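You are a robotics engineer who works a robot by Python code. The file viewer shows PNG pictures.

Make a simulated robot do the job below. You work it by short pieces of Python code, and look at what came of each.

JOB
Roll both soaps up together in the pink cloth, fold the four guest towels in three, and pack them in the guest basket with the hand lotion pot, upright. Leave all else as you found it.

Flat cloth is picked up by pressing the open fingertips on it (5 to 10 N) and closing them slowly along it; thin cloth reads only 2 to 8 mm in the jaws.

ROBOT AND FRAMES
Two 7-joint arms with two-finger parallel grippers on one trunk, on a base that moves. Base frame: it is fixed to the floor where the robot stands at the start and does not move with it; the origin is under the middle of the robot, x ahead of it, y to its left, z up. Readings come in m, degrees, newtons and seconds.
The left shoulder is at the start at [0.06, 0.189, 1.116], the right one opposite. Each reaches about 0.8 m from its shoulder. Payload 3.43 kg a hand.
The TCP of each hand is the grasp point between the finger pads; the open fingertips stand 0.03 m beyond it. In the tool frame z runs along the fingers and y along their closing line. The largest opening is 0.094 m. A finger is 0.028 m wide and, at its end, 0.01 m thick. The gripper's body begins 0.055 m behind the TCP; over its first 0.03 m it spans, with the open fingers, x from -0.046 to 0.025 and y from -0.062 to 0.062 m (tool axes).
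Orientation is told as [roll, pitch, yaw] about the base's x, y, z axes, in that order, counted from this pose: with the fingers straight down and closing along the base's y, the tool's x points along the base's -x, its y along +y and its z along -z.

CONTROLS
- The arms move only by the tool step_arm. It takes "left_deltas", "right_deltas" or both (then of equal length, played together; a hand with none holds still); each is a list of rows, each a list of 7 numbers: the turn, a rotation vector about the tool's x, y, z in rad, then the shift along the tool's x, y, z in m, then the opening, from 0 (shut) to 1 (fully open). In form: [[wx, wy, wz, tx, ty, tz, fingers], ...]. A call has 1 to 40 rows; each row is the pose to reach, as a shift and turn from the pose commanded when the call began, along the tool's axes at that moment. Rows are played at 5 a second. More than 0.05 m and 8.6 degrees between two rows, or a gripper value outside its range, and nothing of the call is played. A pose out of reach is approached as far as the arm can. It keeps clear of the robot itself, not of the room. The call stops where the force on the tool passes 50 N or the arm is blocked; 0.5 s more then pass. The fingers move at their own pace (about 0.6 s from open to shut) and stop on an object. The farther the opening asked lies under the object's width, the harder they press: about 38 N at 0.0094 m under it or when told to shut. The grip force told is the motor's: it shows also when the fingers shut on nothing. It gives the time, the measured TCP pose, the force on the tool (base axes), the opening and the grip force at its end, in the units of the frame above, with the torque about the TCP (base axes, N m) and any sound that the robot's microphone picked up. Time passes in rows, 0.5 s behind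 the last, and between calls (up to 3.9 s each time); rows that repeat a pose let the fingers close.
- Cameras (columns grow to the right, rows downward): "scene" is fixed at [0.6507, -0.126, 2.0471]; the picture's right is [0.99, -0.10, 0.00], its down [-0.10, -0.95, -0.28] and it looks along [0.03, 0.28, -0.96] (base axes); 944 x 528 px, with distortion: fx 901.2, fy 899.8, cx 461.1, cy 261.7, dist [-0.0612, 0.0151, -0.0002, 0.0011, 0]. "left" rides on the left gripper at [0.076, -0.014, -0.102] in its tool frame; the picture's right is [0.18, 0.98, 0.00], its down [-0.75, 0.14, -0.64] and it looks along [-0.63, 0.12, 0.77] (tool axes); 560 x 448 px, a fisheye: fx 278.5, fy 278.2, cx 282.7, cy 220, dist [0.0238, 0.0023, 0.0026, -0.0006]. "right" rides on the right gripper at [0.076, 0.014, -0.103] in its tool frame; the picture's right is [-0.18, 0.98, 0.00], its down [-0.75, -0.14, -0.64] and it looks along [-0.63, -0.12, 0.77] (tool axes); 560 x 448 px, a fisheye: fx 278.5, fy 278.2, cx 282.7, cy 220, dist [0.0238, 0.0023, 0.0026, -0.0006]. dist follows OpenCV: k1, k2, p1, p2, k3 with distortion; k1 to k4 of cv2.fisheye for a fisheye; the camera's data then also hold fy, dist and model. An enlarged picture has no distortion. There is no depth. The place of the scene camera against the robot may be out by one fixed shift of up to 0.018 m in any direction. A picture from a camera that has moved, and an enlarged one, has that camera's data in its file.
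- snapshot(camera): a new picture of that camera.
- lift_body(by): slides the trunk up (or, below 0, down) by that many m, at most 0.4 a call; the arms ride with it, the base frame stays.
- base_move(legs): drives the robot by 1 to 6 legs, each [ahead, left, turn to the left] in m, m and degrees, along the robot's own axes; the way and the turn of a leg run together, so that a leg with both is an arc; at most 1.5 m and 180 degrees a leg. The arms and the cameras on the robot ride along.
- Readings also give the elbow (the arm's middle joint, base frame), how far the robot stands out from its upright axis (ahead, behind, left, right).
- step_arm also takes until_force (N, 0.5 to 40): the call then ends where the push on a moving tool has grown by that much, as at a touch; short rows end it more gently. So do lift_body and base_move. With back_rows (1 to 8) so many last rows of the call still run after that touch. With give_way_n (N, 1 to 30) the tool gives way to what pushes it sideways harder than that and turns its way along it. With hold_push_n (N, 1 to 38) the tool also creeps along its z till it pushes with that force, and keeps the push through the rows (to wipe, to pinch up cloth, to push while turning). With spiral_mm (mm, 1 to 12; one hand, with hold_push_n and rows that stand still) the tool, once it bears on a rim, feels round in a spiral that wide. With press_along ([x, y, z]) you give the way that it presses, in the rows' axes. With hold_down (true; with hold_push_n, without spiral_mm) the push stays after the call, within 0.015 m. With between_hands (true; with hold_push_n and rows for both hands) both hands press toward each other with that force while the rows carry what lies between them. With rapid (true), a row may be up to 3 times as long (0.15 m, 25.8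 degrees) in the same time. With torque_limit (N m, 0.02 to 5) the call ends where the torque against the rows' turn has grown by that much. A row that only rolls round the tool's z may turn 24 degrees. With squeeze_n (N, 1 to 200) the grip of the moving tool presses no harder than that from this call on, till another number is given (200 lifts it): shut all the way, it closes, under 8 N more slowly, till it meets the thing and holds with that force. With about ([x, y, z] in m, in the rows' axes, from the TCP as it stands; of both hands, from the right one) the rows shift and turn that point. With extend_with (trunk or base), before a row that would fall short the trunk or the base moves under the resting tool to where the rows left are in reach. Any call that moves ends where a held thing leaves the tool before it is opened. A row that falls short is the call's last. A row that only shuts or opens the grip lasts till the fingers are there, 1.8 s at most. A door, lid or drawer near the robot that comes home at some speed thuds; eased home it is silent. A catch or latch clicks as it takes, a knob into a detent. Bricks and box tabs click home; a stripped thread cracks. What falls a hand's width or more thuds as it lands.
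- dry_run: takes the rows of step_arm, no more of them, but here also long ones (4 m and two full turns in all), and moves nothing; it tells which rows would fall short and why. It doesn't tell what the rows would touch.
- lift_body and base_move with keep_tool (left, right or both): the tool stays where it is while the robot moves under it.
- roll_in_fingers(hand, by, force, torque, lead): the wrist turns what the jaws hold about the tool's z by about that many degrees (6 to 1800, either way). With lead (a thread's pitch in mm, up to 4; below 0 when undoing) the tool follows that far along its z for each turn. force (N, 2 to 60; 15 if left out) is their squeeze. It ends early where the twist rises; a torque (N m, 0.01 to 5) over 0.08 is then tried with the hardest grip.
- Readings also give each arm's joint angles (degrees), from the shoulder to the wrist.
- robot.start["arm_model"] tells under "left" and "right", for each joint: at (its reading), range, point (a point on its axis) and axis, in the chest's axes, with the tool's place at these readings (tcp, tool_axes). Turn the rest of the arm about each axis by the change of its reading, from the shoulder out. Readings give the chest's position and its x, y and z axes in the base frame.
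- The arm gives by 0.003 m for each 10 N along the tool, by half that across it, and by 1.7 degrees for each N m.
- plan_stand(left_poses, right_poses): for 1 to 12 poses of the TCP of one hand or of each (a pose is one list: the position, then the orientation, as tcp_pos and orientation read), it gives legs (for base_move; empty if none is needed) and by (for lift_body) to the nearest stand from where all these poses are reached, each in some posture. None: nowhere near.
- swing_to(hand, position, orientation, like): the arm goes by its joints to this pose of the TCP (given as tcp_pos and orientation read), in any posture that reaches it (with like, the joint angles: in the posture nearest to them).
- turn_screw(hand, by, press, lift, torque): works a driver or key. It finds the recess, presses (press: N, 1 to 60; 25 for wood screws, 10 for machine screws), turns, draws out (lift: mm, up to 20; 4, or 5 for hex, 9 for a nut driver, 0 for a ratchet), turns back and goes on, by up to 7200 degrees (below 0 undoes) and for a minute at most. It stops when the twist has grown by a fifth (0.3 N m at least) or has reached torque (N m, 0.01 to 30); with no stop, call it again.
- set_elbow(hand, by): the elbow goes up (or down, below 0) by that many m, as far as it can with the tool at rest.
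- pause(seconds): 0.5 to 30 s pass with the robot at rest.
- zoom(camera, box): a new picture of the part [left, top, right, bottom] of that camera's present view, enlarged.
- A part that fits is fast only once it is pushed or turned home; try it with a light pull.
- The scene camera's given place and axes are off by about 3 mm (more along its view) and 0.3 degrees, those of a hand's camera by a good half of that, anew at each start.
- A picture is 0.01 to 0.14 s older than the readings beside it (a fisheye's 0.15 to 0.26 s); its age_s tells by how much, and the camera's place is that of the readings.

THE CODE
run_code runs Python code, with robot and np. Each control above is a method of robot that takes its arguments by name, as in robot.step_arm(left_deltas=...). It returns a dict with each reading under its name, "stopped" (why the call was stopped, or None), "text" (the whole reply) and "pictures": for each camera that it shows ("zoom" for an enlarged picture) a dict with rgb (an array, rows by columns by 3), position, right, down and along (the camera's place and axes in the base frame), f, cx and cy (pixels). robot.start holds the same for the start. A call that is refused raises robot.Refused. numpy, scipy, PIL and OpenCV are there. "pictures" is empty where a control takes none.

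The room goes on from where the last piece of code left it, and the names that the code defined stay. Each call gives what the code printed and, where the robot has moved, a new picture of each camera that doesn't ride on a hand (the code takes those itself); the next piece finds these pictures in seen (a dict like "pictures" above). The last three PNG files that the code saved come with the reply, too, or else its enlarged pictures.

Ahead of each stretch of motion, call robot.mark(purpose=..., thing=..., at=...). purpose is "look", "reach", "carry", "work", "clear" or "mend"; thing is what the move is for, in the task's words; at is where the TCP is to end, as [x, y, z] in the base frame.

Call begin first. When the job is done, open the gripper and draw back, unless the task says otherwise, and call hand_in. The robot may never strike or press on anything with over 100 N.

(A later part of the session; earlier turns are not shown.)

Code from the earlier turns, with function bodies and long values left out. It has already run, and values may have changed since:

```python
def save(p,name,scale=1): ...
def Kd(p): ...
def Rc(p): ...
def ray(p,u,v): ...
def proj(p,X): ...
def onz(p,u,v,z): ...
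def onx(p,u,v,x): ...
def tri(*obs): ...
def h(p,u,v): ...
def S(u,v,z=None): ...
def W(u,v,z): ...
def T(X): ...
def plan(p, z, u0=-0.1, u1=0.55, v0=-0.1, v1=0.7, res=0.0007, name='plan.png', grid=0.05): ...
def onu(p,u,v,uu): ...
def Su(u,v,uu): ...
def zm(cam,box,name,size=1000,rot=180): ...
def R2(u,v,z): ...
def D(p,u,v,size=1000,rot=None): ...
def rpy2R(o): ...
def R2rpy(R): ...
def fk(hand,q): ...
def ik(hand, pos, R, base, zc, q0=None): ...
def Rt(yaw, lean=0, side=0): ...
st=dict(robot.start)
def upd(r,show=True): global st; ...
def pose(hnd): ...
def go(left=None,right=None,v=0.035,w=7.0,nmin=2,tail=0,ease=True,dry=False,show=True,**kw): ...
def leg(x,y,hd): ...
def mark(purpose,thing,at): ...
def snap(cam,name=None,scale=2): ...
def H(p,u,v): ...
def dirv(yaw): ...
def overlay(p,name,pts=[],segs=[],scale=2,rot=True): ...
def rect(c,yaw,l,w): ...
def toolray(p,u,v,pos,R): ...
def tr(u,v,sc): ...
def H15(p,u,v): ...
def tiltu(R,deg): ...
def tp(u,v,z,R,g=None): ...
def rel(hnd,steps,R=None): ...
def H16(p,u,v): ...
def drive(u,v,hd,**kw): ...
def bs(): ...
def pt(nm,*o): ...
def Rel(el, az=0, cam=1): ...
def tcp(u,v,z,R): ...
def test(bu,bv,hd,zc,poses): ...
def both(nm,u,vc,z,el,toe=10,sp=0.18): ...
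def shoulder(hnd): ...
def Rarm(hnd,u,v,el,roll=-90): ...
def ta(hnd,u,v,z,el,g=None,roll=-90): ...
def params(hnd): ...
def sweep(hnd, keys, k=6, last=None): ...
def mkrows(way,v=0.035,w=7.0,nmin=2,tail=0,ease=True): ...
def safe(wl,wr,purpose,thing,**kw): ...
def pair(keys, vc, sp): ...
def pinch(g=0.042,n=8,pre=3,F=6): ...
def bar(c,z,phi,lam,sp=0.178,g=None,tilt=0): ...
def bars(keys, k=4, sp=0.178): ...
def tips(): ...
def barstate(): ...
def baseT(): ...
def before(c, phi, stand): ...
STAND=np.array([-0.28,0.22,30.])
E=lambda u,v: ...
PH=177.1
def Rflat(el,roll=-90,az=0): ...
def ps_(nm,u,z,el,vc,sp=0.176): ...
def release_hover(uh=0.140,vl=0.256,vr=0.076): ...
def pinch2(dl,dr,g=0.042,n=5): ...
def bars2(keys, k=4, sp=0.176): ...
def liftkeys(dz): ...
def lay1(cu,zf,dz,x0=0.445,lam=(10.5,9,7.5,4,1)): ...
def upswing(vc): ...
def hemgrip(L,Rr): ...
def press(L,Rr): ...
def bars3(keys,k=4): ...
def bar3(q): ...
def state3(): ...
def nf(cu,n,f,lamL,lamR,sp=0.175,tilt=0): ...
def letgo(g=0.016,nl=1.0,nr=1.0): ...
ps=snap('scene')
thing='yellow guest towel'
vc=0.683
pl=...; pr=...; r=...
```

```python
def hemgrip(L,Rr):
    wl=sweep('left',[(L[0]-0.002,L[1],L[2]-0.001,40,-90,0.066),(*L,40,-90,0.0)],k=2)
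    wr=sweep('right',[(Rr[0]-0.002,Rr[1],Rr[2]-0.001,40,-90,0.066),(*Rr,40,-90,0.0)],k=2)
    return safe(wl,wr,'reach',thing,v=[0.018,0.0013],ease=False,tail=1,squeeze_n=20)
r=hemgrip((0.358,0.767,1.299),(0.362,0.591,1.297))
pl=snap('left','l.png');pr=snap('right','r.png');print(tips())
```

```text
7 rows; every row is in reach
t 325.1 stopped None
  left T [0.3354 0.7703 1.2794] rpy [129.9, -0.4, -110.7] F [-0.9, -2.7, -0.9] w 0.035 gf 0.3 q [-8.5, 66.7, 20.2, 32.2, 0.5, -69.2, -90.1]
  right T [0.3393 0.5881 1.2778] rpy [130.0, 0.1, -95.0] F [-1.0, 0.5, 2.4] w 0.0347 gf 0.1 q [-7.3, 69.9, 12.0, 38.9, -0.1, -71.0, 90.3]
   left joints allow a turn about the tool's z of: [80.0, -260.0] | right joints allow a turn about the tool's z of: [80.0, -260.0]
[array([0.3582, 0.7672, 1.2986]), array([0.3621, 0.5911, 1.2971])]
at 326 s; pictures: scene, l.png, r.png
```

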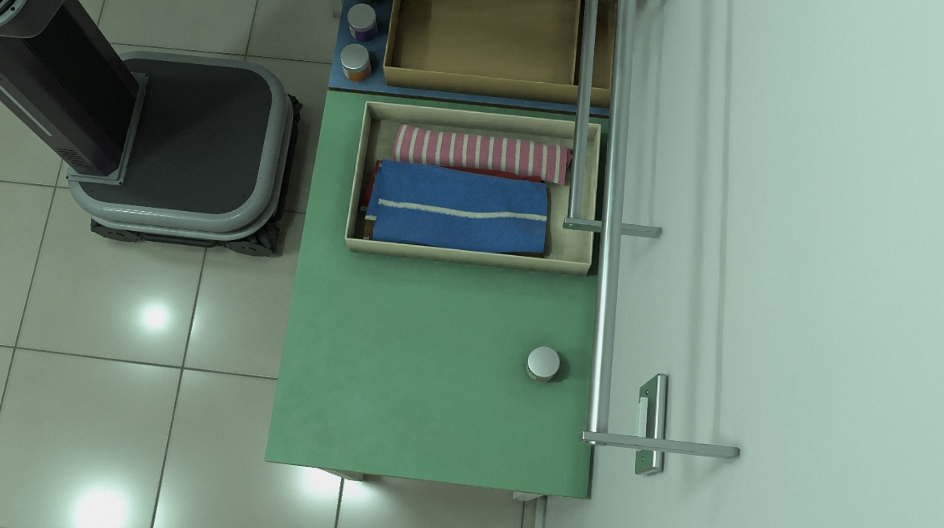

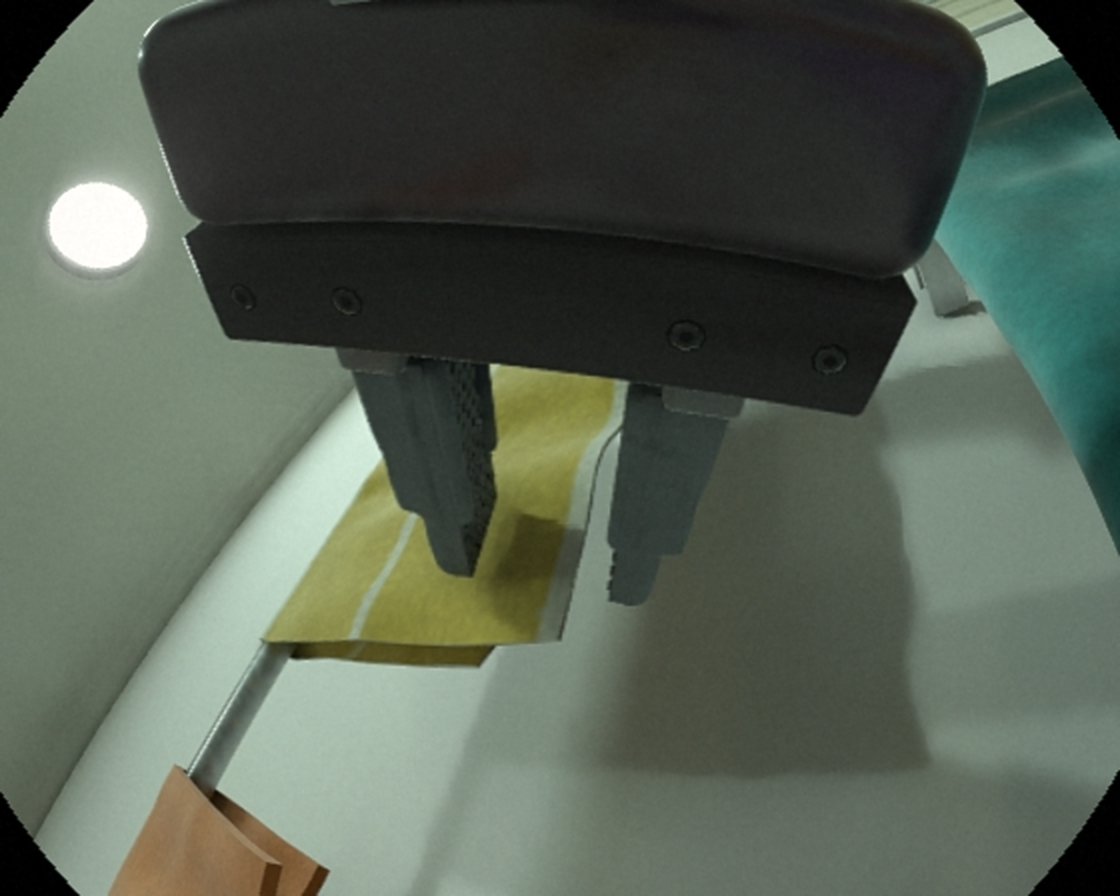

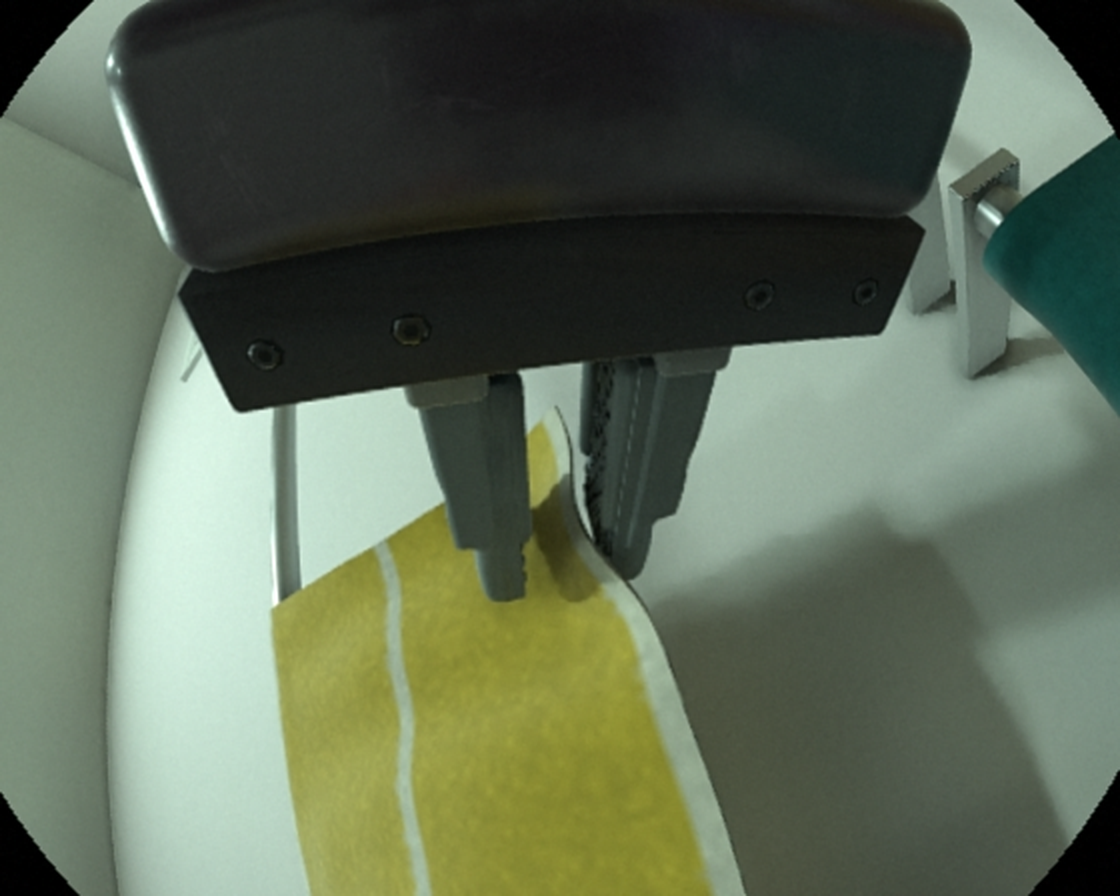

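```python
pl=snap('left','l0.png',1.2);pr=snap('right','r0.png',1.2)
wl,wr=pair([(0.30,1.285,30),(0.17,1.255,0),(0.065,1.22,-28),(0.0,1.175,-43)],0.68,0.175)
r=safe(wl,wr,'carry',thing,v=0.03,w=6.5)
if r['stopped'] is None and min(st['left_gripper_width'],st['right_gripper_width'])>0.001:
    mark('carry',thing,W(-0.02,0.25,1.195))
    r=drive(-0.435,0.16,0)
pl=snap('left','l.png');print(tips())
```

```text
16 rows; every row is in reach
t 331.9 stopped None
  left T [-0.0205  0.7745  1.1944] rpy [47.1, 0.2, -118.5] F [-2.4, -0.3, 0.7] w 0.0019 gf 19.0 q [-15.5, -18.7, 30.0, 127.3, -2.0, -5.7, -88.4]
  right T [-0.0207  0.5891  1.195 ] rpy [47.1, 0.0, -88.5] F [-1.1, -0.9, -0.3] w 0.0019 gf 19.5 q [-15.0, -15.4, 24.1, 131.2, 6.4, -7.1, 84.4]
   left joints allow a turn about the tool's z of: [90.0, -270.0] | right joints allow a turn about the tool's z of: [90.0, -260.0]
t 335.0 stopped None
  left T [-0.0173  0.2526  1.1947] rpy [47.1, 0.3, -118.2] F [-2.3, -0.8, 1.1] w 0.0019 gf 19.7 q [-15.5, -18.7, 30.0, 127.4, -2.3, -5.8, -88.1]
  right T [-0.0171  0.0671  1.195 ] rpy [47.2, 0.1, -88.2] F [-1.1, -1.3, -0.2] w 0.0019 gf 19.3 q [-15.1, -15.4, 24.0, 131.2, 6.6, -7.0, 84.0]
base T [-0.4312  0.1649] hd 0.1 chest z 1.2143
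[array([0.0039, 0.2468, 1.1743]), array([0.0043, 0.0726, 1.1746])]
at 335 s; pictures: scene, l0.png, r0.png, l.png
```

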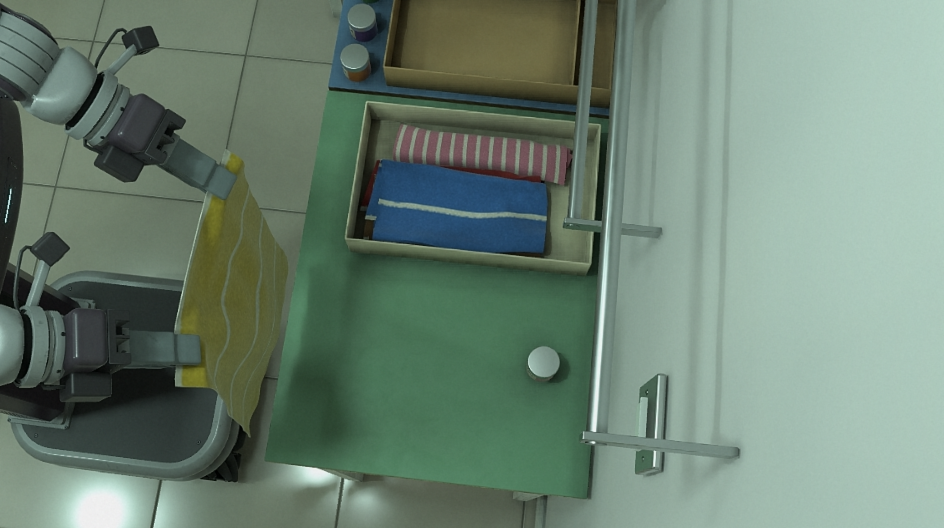

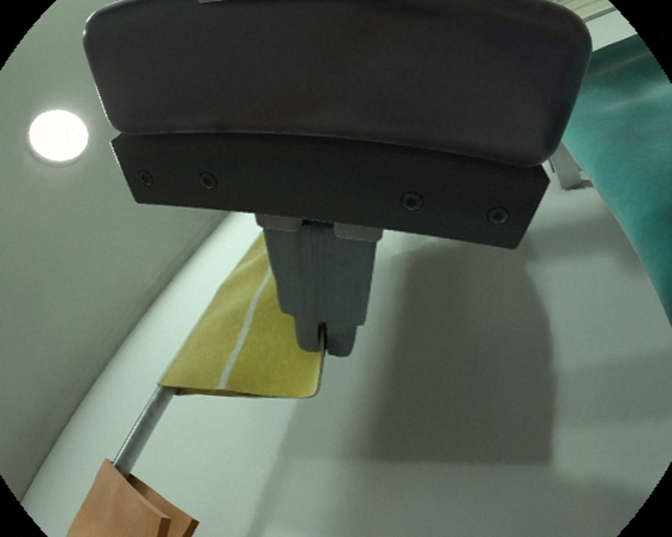

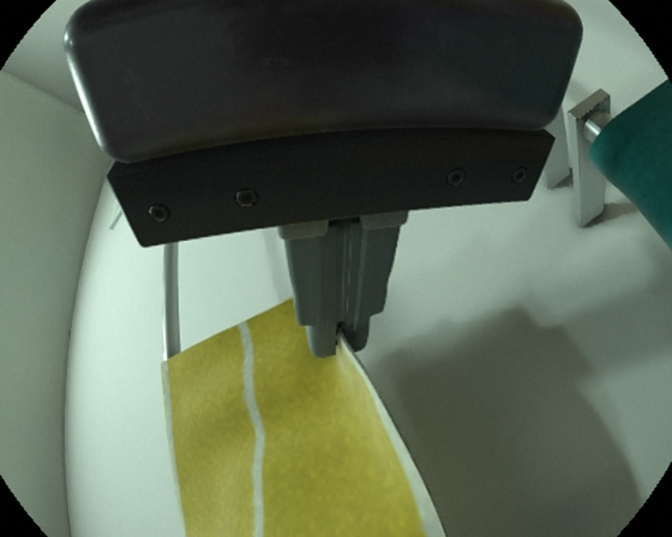

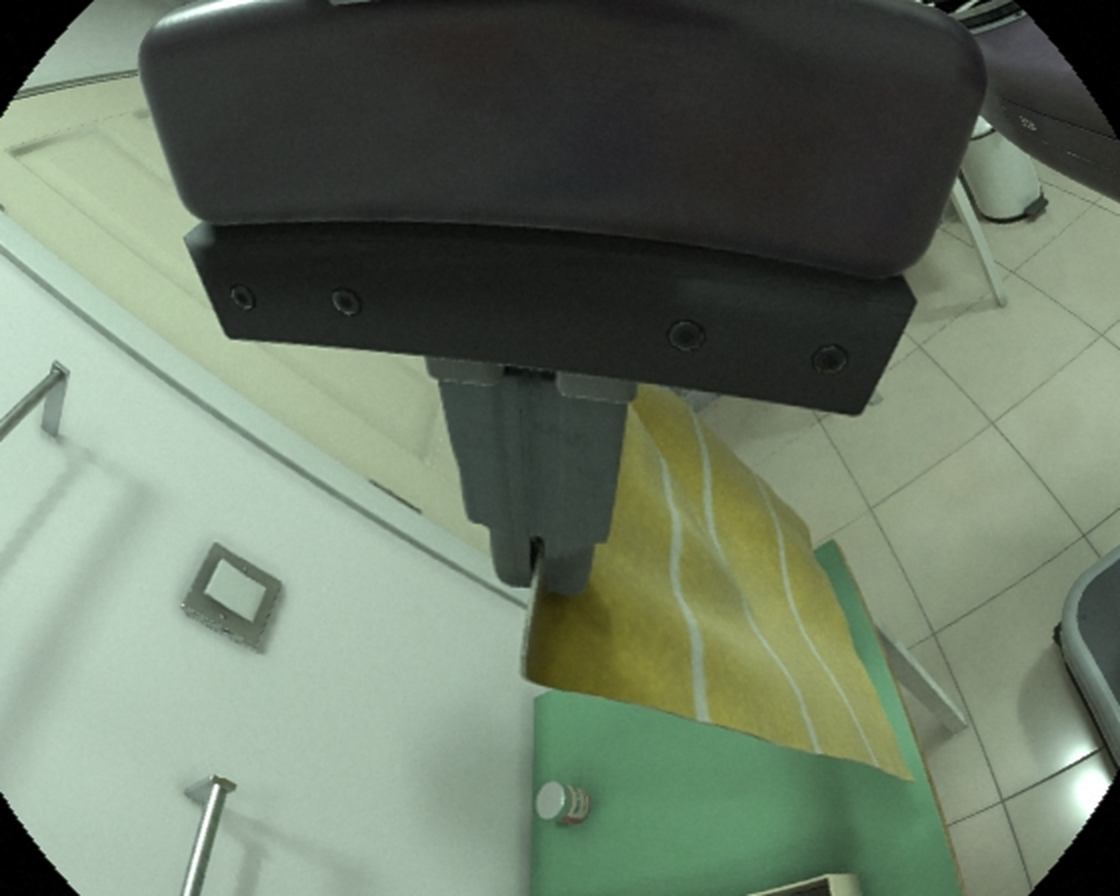

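```python
wl,wr=pair([(-0.026,1.10,-46),(0.0,0.975,-52),(0.11,0.875,-62),(0.222,0.808,-72)],0.165,0.175)
r=safe(wl,wr,'work',thing,v=0.03,w=6.5)
if r['stopped'] is None: r=release_hover(0.133,0.253,0.073)
pl=snap('left','l.png');pr=snap('right','r.png');print(tips())
plan(snap('scene'),0.781,-0.05,0.32,0.0,0.34,res=0.0004,grid=0.02)
```

```text
18 rows; every row is in reach
t 342.2 stopped None
  left T [0.2137 0.2561 0.8366] rpy [17.9, -0.2, -111.9] F [-1.1, -0.2, 0.5] w 0.0019 gf 19.8 q [-9.7, 82.0, 7.4, 46.4, 0.2, 26.1, -90.0]
  right T [0.2133 0.0781 0.8368] rpy [18.0, -0.1, -92.5] F [-0.4, -0.5, -0.3] w 0.0019 gf 18.7 q [-9.7, 81.4, 7.7, 47.4, -0.2, 25.4, 90.0]
   left joints allow a turn about the tool's z of: [80.0, -260.0] | right joints allow a turn about the tool's z of: [80.0, -260.0]
10 rows; every row is in reach
t 344.7 stopped None
  left T [0.1324 0.2532 0.8453] rpy [0.3, 0.1, -102.5] F [0.3, -0.1, 0.2] w 0.0409 gf 0.0 q [-11.6, 74.0, 10.3, 56.3, -0.3, 38.9, -78.4]
  right T [0.1321 0.0726 0.8453] rpy [-0.2, -0.1, -102.7] F [0.3, 0.0, 0.1] w 0.0409 gf 0.1 q [-10.7, 73.8, 10.3, 56.9, -0.1, 39.1, 101.2]
   left joints allow a turn about the tool's z of: [90.0, -250.0] | right joints allow a turn about the tool's z of: [70.0, -270.0]
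[array([0.1326, 0.2532, 0.8153]), array([0.132 , 0.0725, 0.8153])]
at 345 s; pictures: scene, l.png, r.png, plan.png
```

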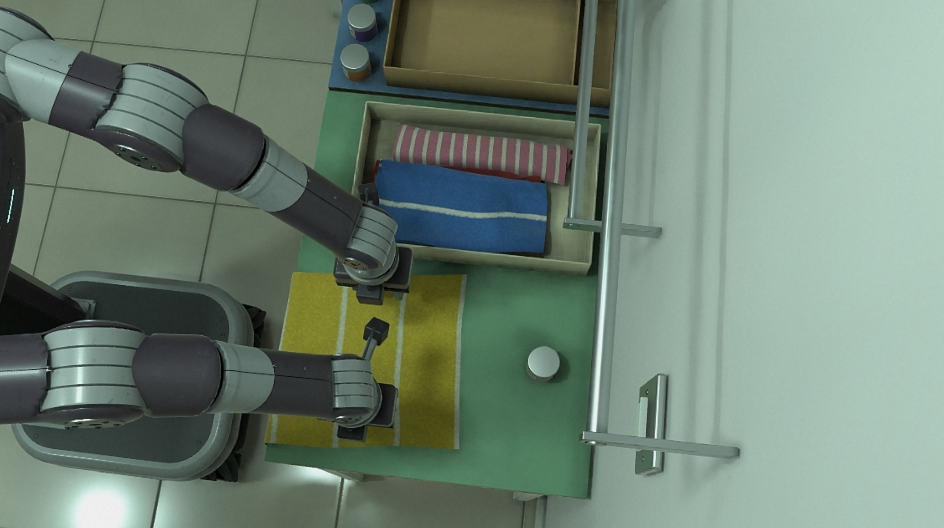

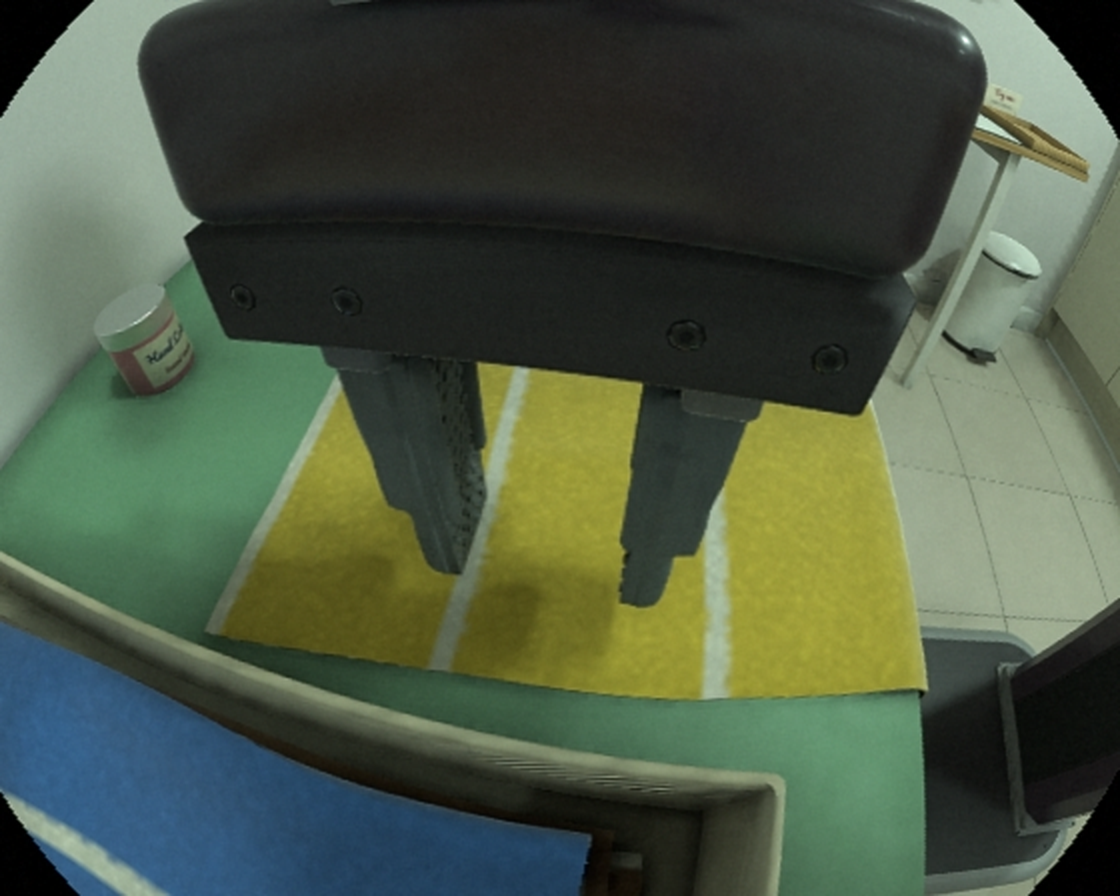

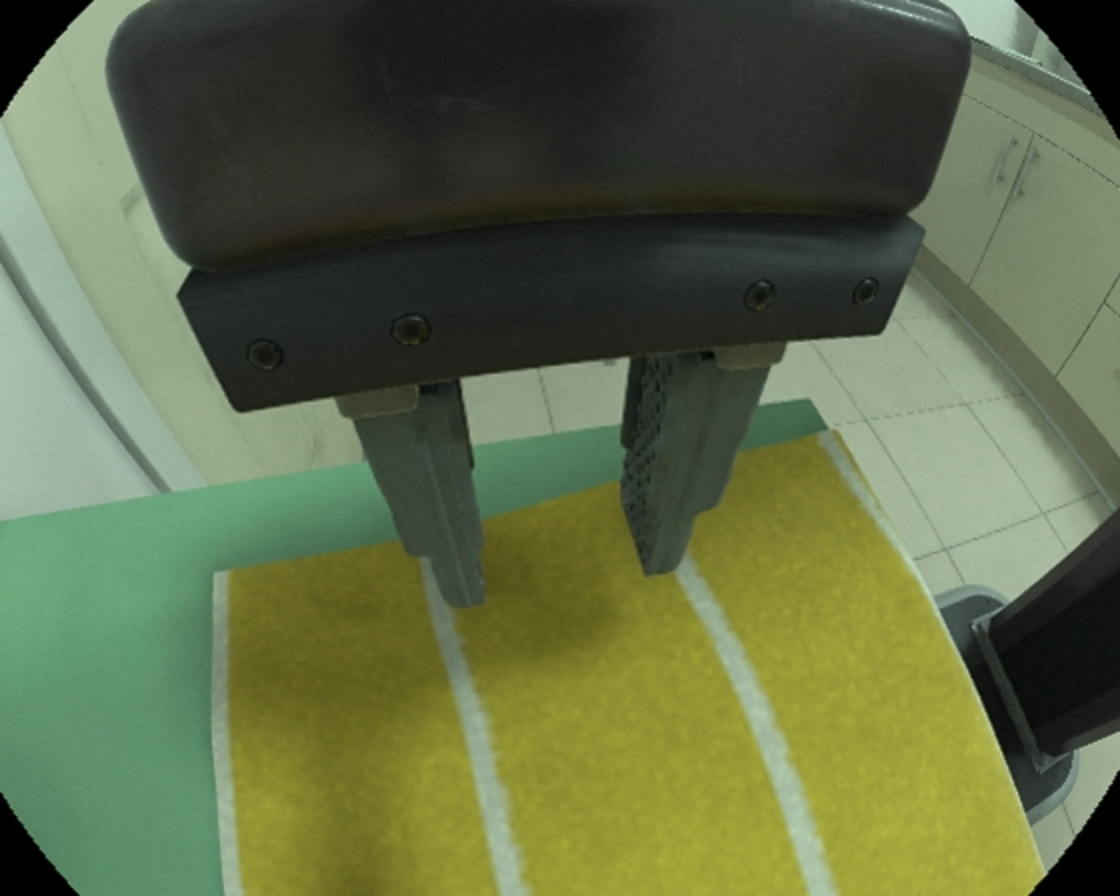

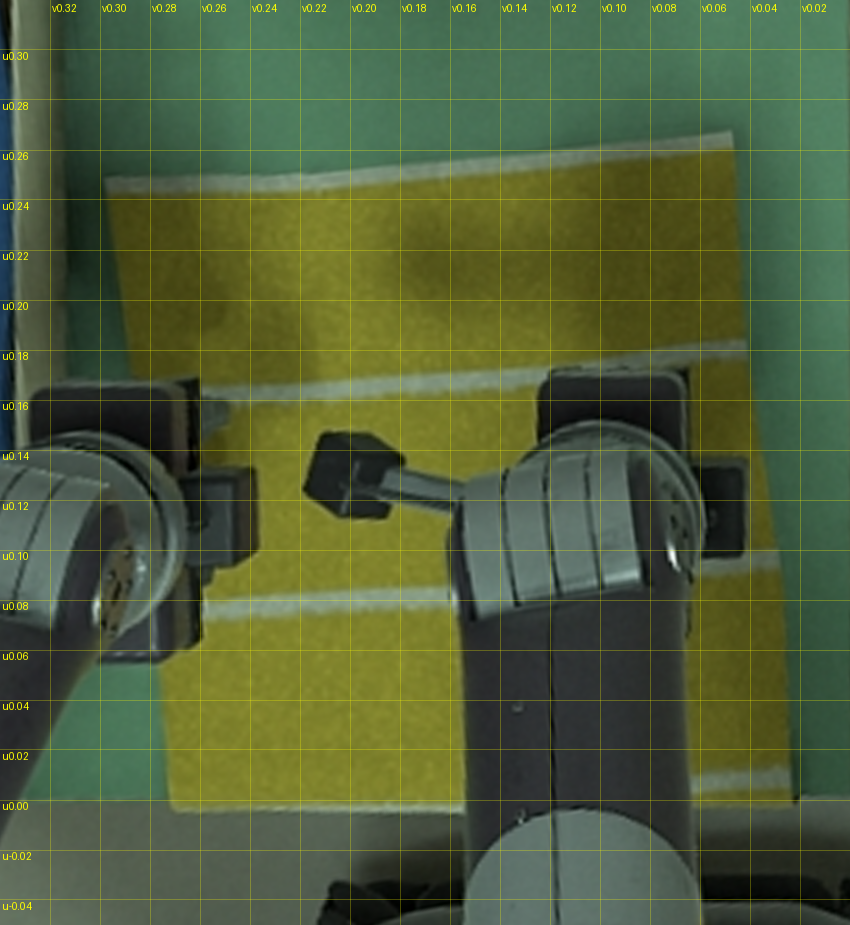

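```python
for nm,p,pts,z in (('L',pl,[(205,631),(250,535),(305,435),(439,669),(465,590),(510,420),(714,697),(716,580),(926,690)],0.782),('R',pr,[(214,574),(211,680),(222,880),(427,565),(455,665),(510,880),(686,575),(750,700),(820,880),(826,433)],0.779)):
    print(nm,[T(onz(*H(p,*q),z))[:2].round(4).tolist() for q in pts])
```

```text
L [[0.2486, 0.2943], [0.2497, 0.2532], [0.2501, 0.2017], [0.1623, 0.2838], [0.1616, 0.2555], [0.1647, 0.1783], [0.0785, 0.2782], [0.0798, 0.2375], [0.0029, 0.2713]]
R [[0.2569, 0.0438], [0.2525, 0.0862], [0.2466, 0.1527], [0.1726, 0.0506], [0.1664, 0.0885], [0.1597, 0.1561], [0.0851, 0.071], [0.0782, 0.119], [0.0743, 0.1803], [-0.0017, 0.0191]]
at 345 s; pictures: none, as the robot has not moved
```

```python
RL,RR_=Rt(-87),Rt(-85)
wl=[tp(0.139,0.2495,0.792,RL,0.042),tp(0.139,0.2495,0.7788,RL,0.042)]
wr=[tp(0.1435,0.0700,0.789,RR_,0.042),tp(0.1435,0.0700,0.7750,RR_,0.042)]
r=safe(wl,wr,'reach',thing,v=[0.014,0.006],squeeze_n=25)
fl,fr=st['left_ft_force'][2],st['right_ft_force'][2]
r=pinch2(float(np.clip((8.5-fl)*0.0002,-0.0003,0.0012)),float(np.clip((8.5-fr)*0.0002,-0.0003,0.0012)),n=3)
pl=snap('left','l.png');pr=snap('right','r.png');print(tips())
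```

```text
6 rows; every row is in reach
t 346.2 stopped None
  left T [0.1394 0.2493 0.8119] rpy [0.1, 0.1, -99.7] F [-1.6, 1.2, 7.2] w 0.0409 gf 0.0 q [-11.9, 83.5, 7.2, 47.4, -0.2, 41.8, -75.3]
  right T [0.1438 0.0704 0.8081] rpy [0.2, -0.1, -97.5] F [0.5, -0.2, 6.0] w 0.0409 gf 0.0 q [-10.1, 84.3, 6.9, 46.8, -0.1, 41.7, 95.4]
   left joints allow a turn about the tool's z of: [90.0, -240.0] | right joints allow a turn about the tool's z of: [70.0, -260.0]
t 349.1 stopped None
  left T [0.1403 0.2491 0.8116] rpy [0.2, -0.2, -99.6] F [0.1, -0.4, 8.3] w 0.0081 gf 21.6 q [-11.7, 83.4, 7.3, 47.4, 0.1, 41.5, -75.6]
  right T [0.1447 0.0706 0.8079] rpy [0.3, -0.1, -97.4] F [0.3, 0.4, 8.8] w 0.0025 gf 23.8 q [-10.2, 84.5, 6.8, 46.7, -0.3, 41.7, 95.5]
   left joints allow a turn about the tool's z of: [90.0, -240.0] | right joints allow a turn about the tool's z of: [70.0, -260.0]
[array([0.1404, 0.249 , 0.7816]), array([0.1448, 0.0706, 0.7779])]
at 349 s; pictures: scene, l.png, r.png
```

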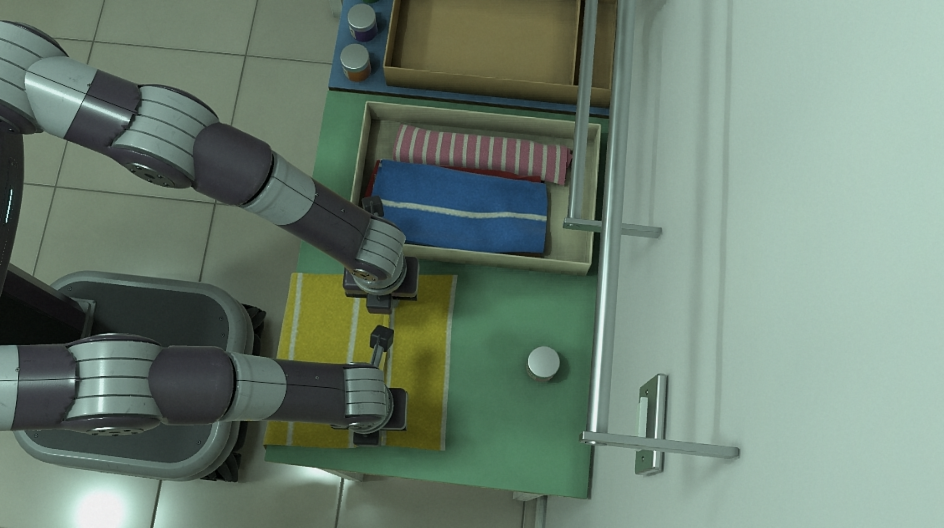

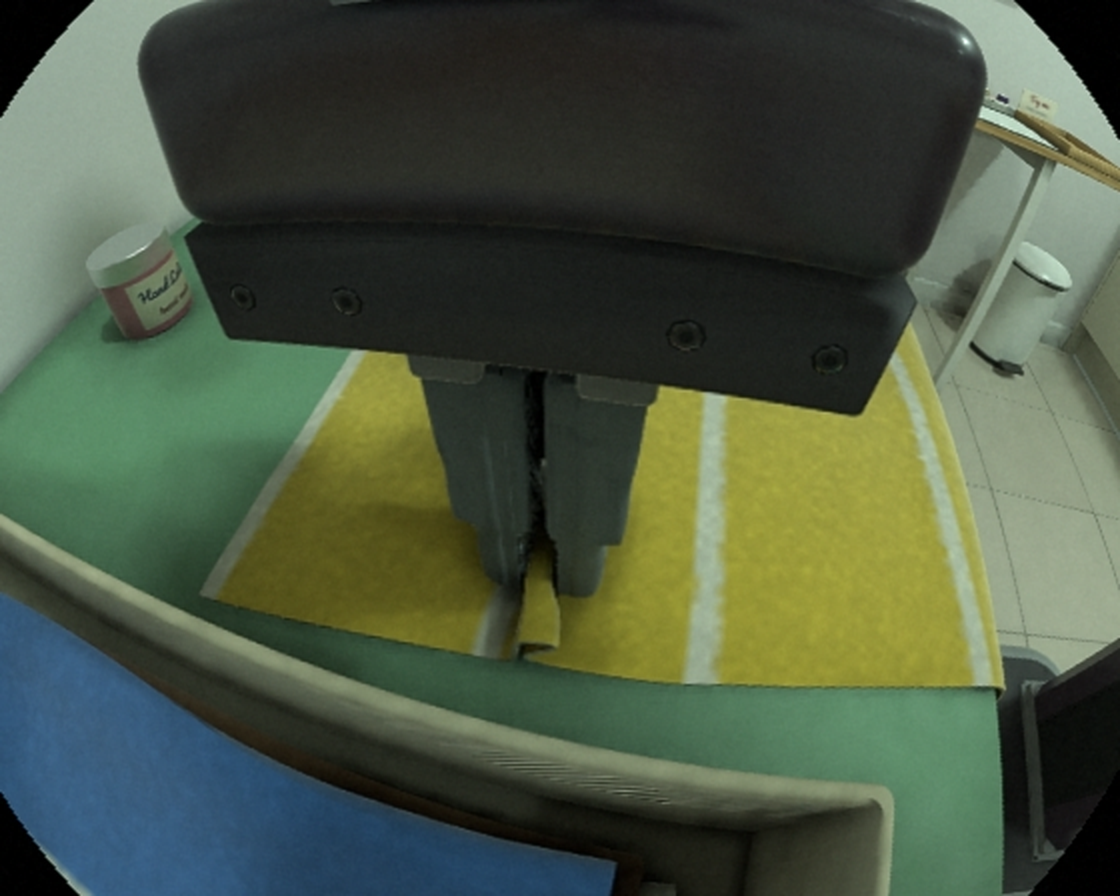

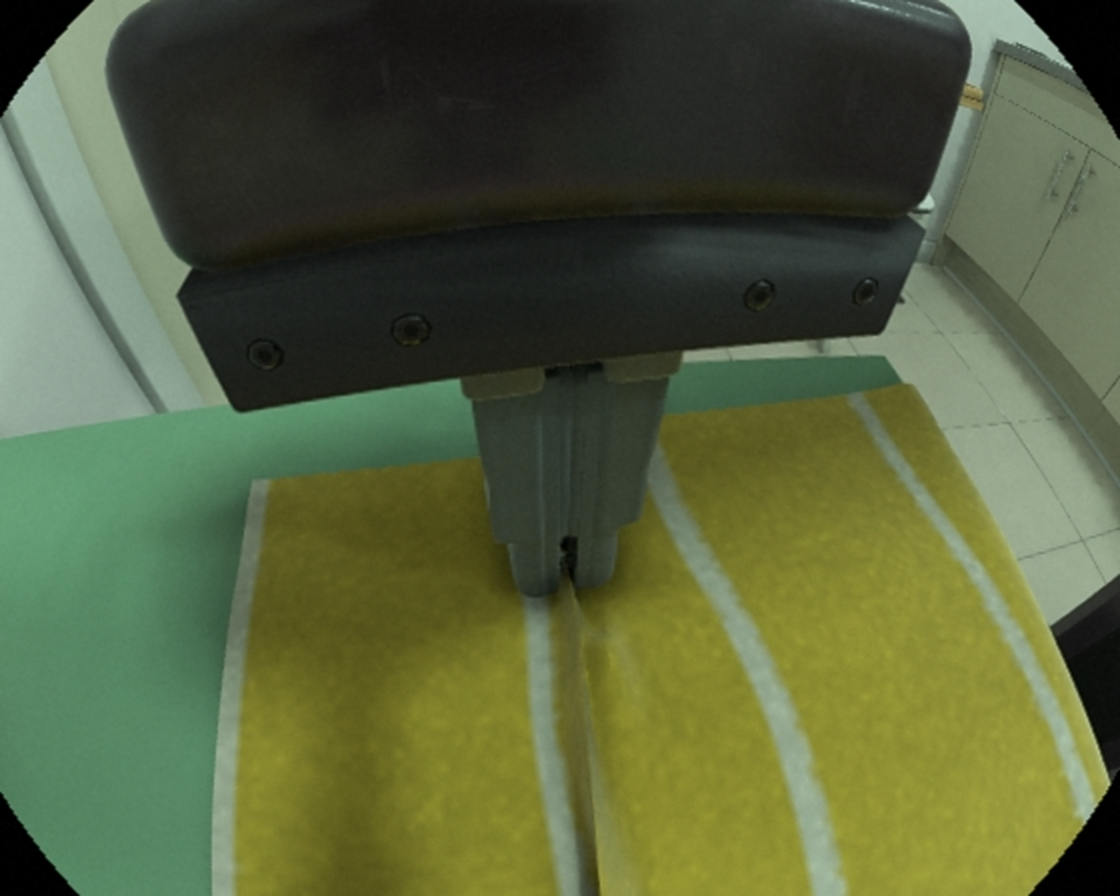

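```python
a=zm('right',[235,110,315,190],'zr.png',800);b=zm('left',[255,105,335,185],'zl.png',800)
for nm,p,pts,z in (('L',pl,[(200,594),(255,505),(487,656),(700,683),(707,560),(982,686)],0.782),('R',pr,[(252,481),(228,640),(538,640),(660,470),(720,590),(855,396)],0.779)):
    print(nm,[T(onz(*H(p,*q),z))[:2].round(4).tolist() for q in pts])
```

```text
L [[0.2349, 0.2924], [0.2339, 0.2589], [0.1481, 0.2834], [0.0959, 0.279], [0.0977, 0.2438], [0.012, 0.2709]]
R [[0.2411, 0.039], [0.2363, 0.0946], [0.1512, 0.0971], [0.1099, 0.047], [0.102, 0.089], [0.0261, 0.0203]]
at 349 s; pictures: zr.png, zl.png
```

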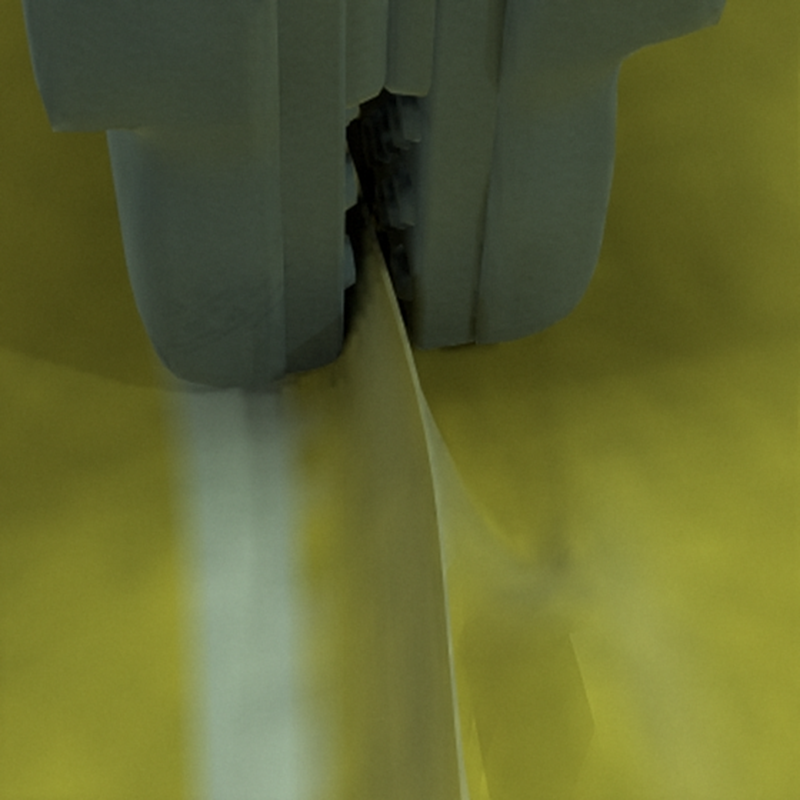

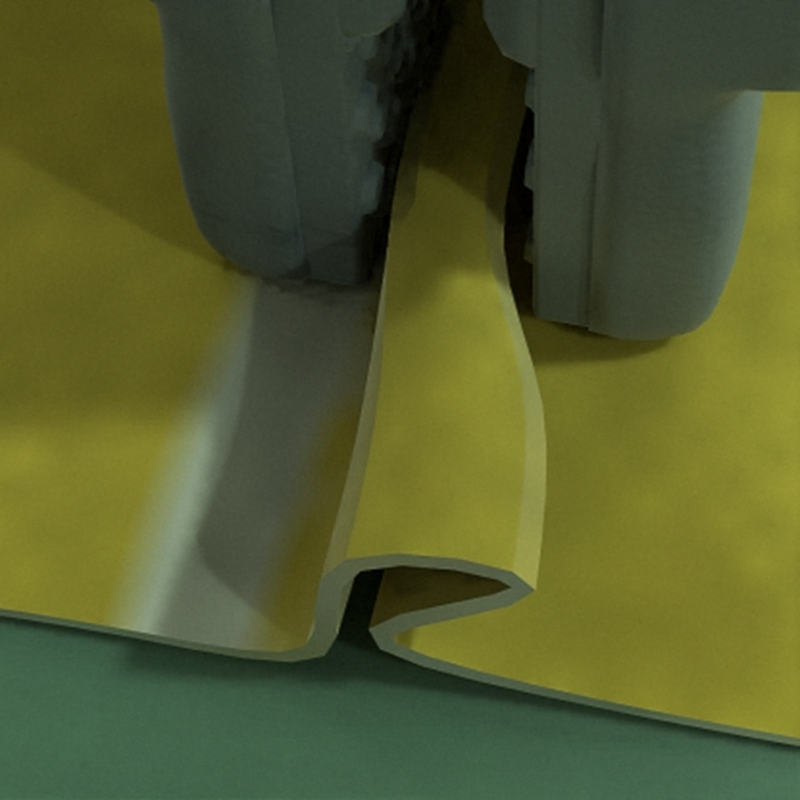

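```python
s0=state3();print(np.round(s0,3))
cA,phA=before((0.175,0.445),PH,STAND)
keys=[(s0[0]-0.004,s0[1],0.83,s0[3]+1,0,0,-0.004,0.177,0),(0.093,0.16,0.94,104,0,2,-0.005,0.175,-2),(0.066,0.14,1.035,127,0,4,-0.006,0.175,-7),(cA[0],cA[1],1.068,phA,0,5.5,-0.006,0.175,-12)]
wl,wr=bars3(keys)
r=safe(wl,wr,'carry',thing,v=[0.014]*4+[0.026]*12,w=6)
if r['stopped'] is None and min(st['left_gripper_width'],st['right_gripper_width'])>0.0012:
    mark('carry',thing,W(0.088,0.443,1.10));r=drive(*STAND)
pl=snap('left','l.png');pz=zm('scene',[295,40,555,190],'z.png',1300);b=zm('left',[215,30,345,160],'zl.png',900);print(tips(),np.round(state3(),3))
```

```text
[ 0.143  0.16   0.78  91.408  0.194  0.08  -0.004  0.178 -0.256]
19 rows; every row is in reach
t 353.6 stopped None
  left T [-0.0012  0.1748  1.0976] rpy [12.0, 0.3, -45.3] F [1.0, -1.0, 0.2] w 0.0081 gf 21.7 q [-32.0, 22.9, 16.6, 94.2, -16.4, 47.5, 10.1]
  right T [0.1423 0.0821 1.0912] rpy [11.9, -5.2, -46.9] F [-0.9, 0.9, 0.0] w 0.0025 gf 23.3 q [-9.5, 37.9, 10.3, 77.0, 7.2, 43.0, 38.8]
   left joints allow a turn about the tool's z of: [180.0, -160.0] | right joints allow a turn about the tool's z of: [130.0, -210.0]
t 356.3 stopped None
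  left T [0.0865 0.4417 1.0977] rpy [11.9, 0.3, -15.7] F [2.1, -0.6, -0.2] w 0.0077 gf 20.9 q [-32.0, 22.9, 16.6, 94.2, -16.4, 47.4, 10.1]
  right T [0.2574 0.432  1.0907] rpy [12.1, -5.1, -16.8] F [-1.8, 0.2, -0.4] w 0.0025 gf 22.9 q [-9.3, 38.0, 10.4, 76.9, 7.7, 42.9, 37.8]
base T [-0.2848  0.2171] hd 30.1 chest z 1.2141
[array([0.0867, 0.4479, 1.0683]), array([0.2605, 0.4381, 1.0615])] [  0.174   0.443   1.065 176.789  -0.317   5.194  -0.007   0.174 -11.98 ]
at 358 s; pictures: scene, l.png, z.png, zl.png
```

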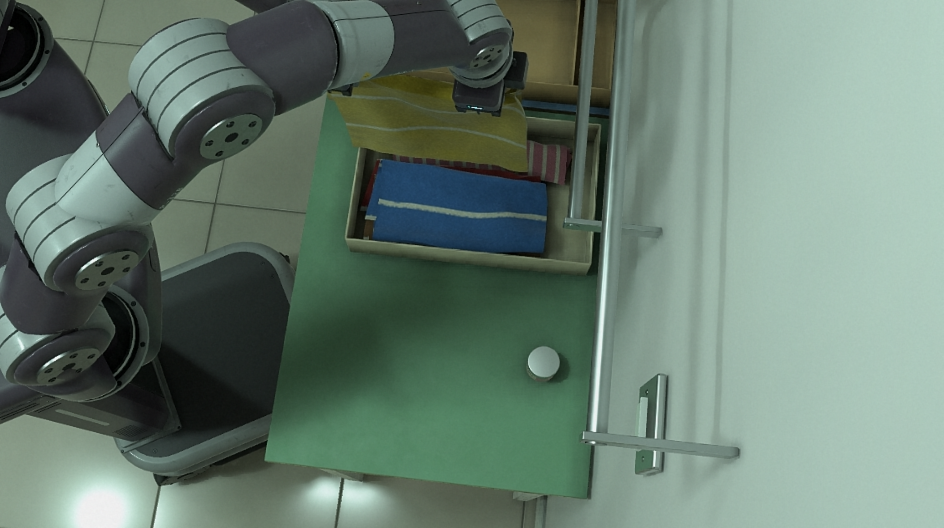

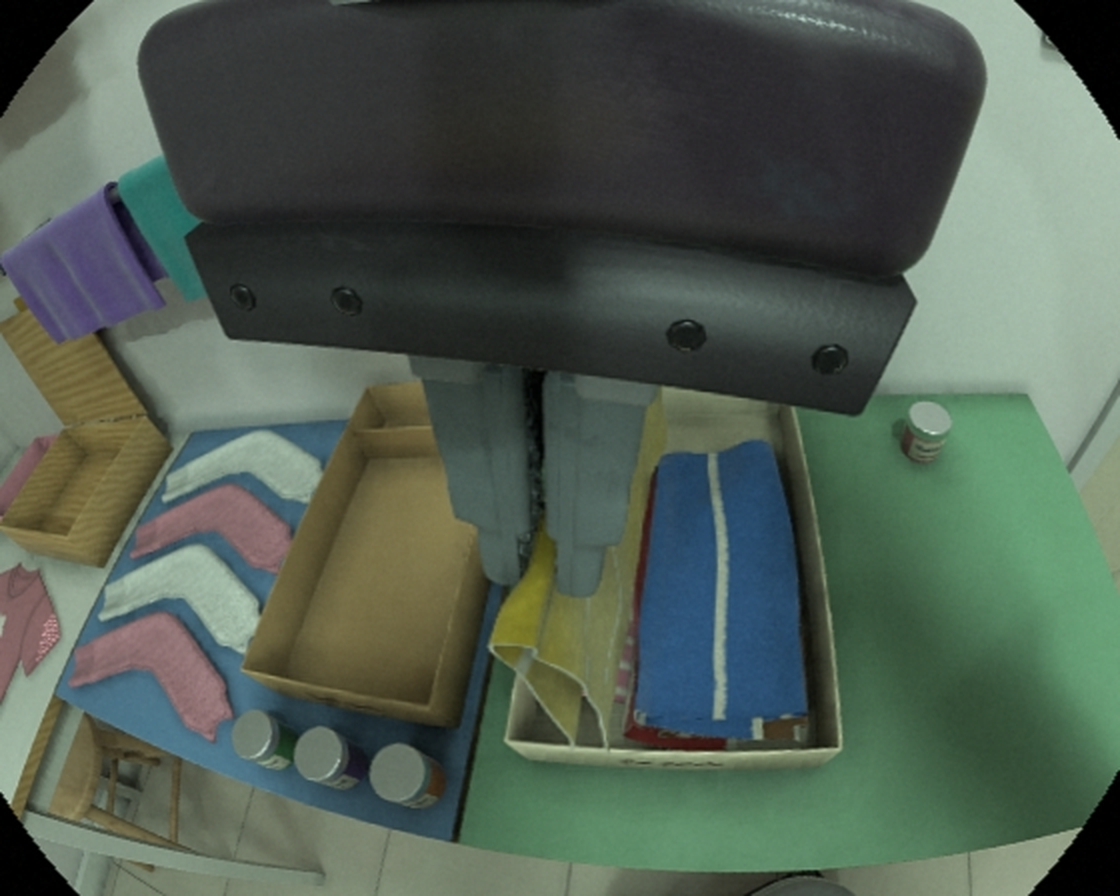

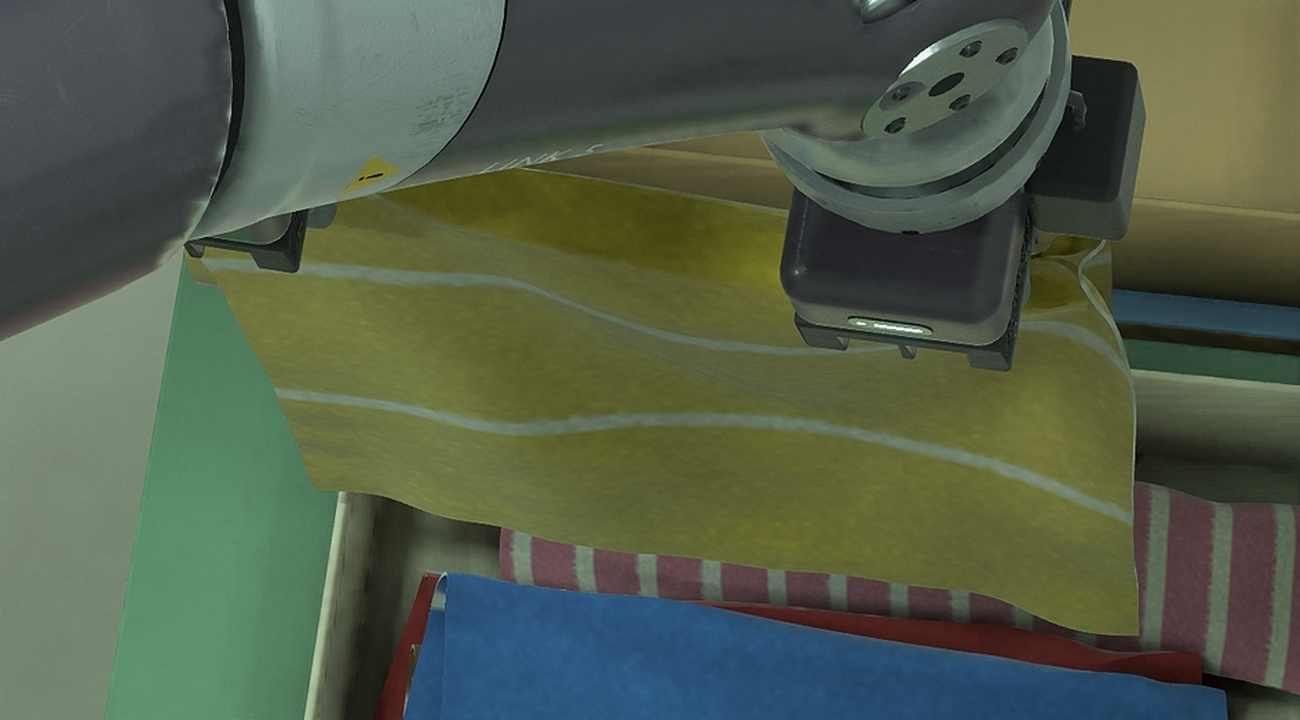

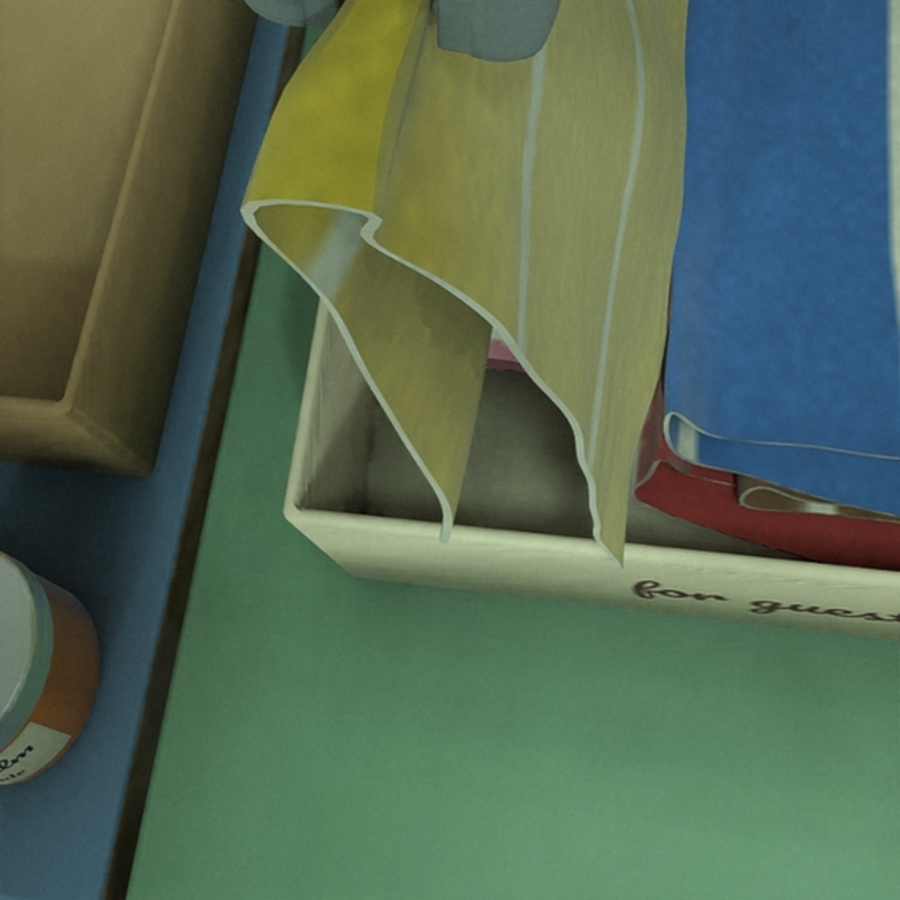

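```python
ps=snap('scene');pz2=zm('scene',[295,40,555,190],'z.png',1300)
for z in (0.85,0.86): print(z,[T(onz(*D(pz,x,y,1300),z))[:2].round(4).tolist() for x,y in ((313,489),(430,513),(600,551),(800,570),(990,596),(1138,635))])
print('near corner',T(tri(D(pz,313,489,1300),D(b,622,565,900))[0]),'C corner',T(tri(D(pz,197,282,1300),D(b,445,541,900))[0]))
```

```text
0.85 [[0.0663, 0.4573], [0.1027, 0.4536], [0.1555, 0.4474], [0.2162, 0.4484], [0.274, 0.4468], [0.3195, 0.4396]]
0.86 [[0.0681, 0.453], [0.1042, 0.4494], [0.1565, 0.4432], [0.2167, 0.4442], [0.2741, 0.4426], [0.3192, 0.4354]]
near corner [0.069  0.4502 0.8659] C corner [0.0488 0.4592 0.9794]
at 359 s; pictures: z.png
```

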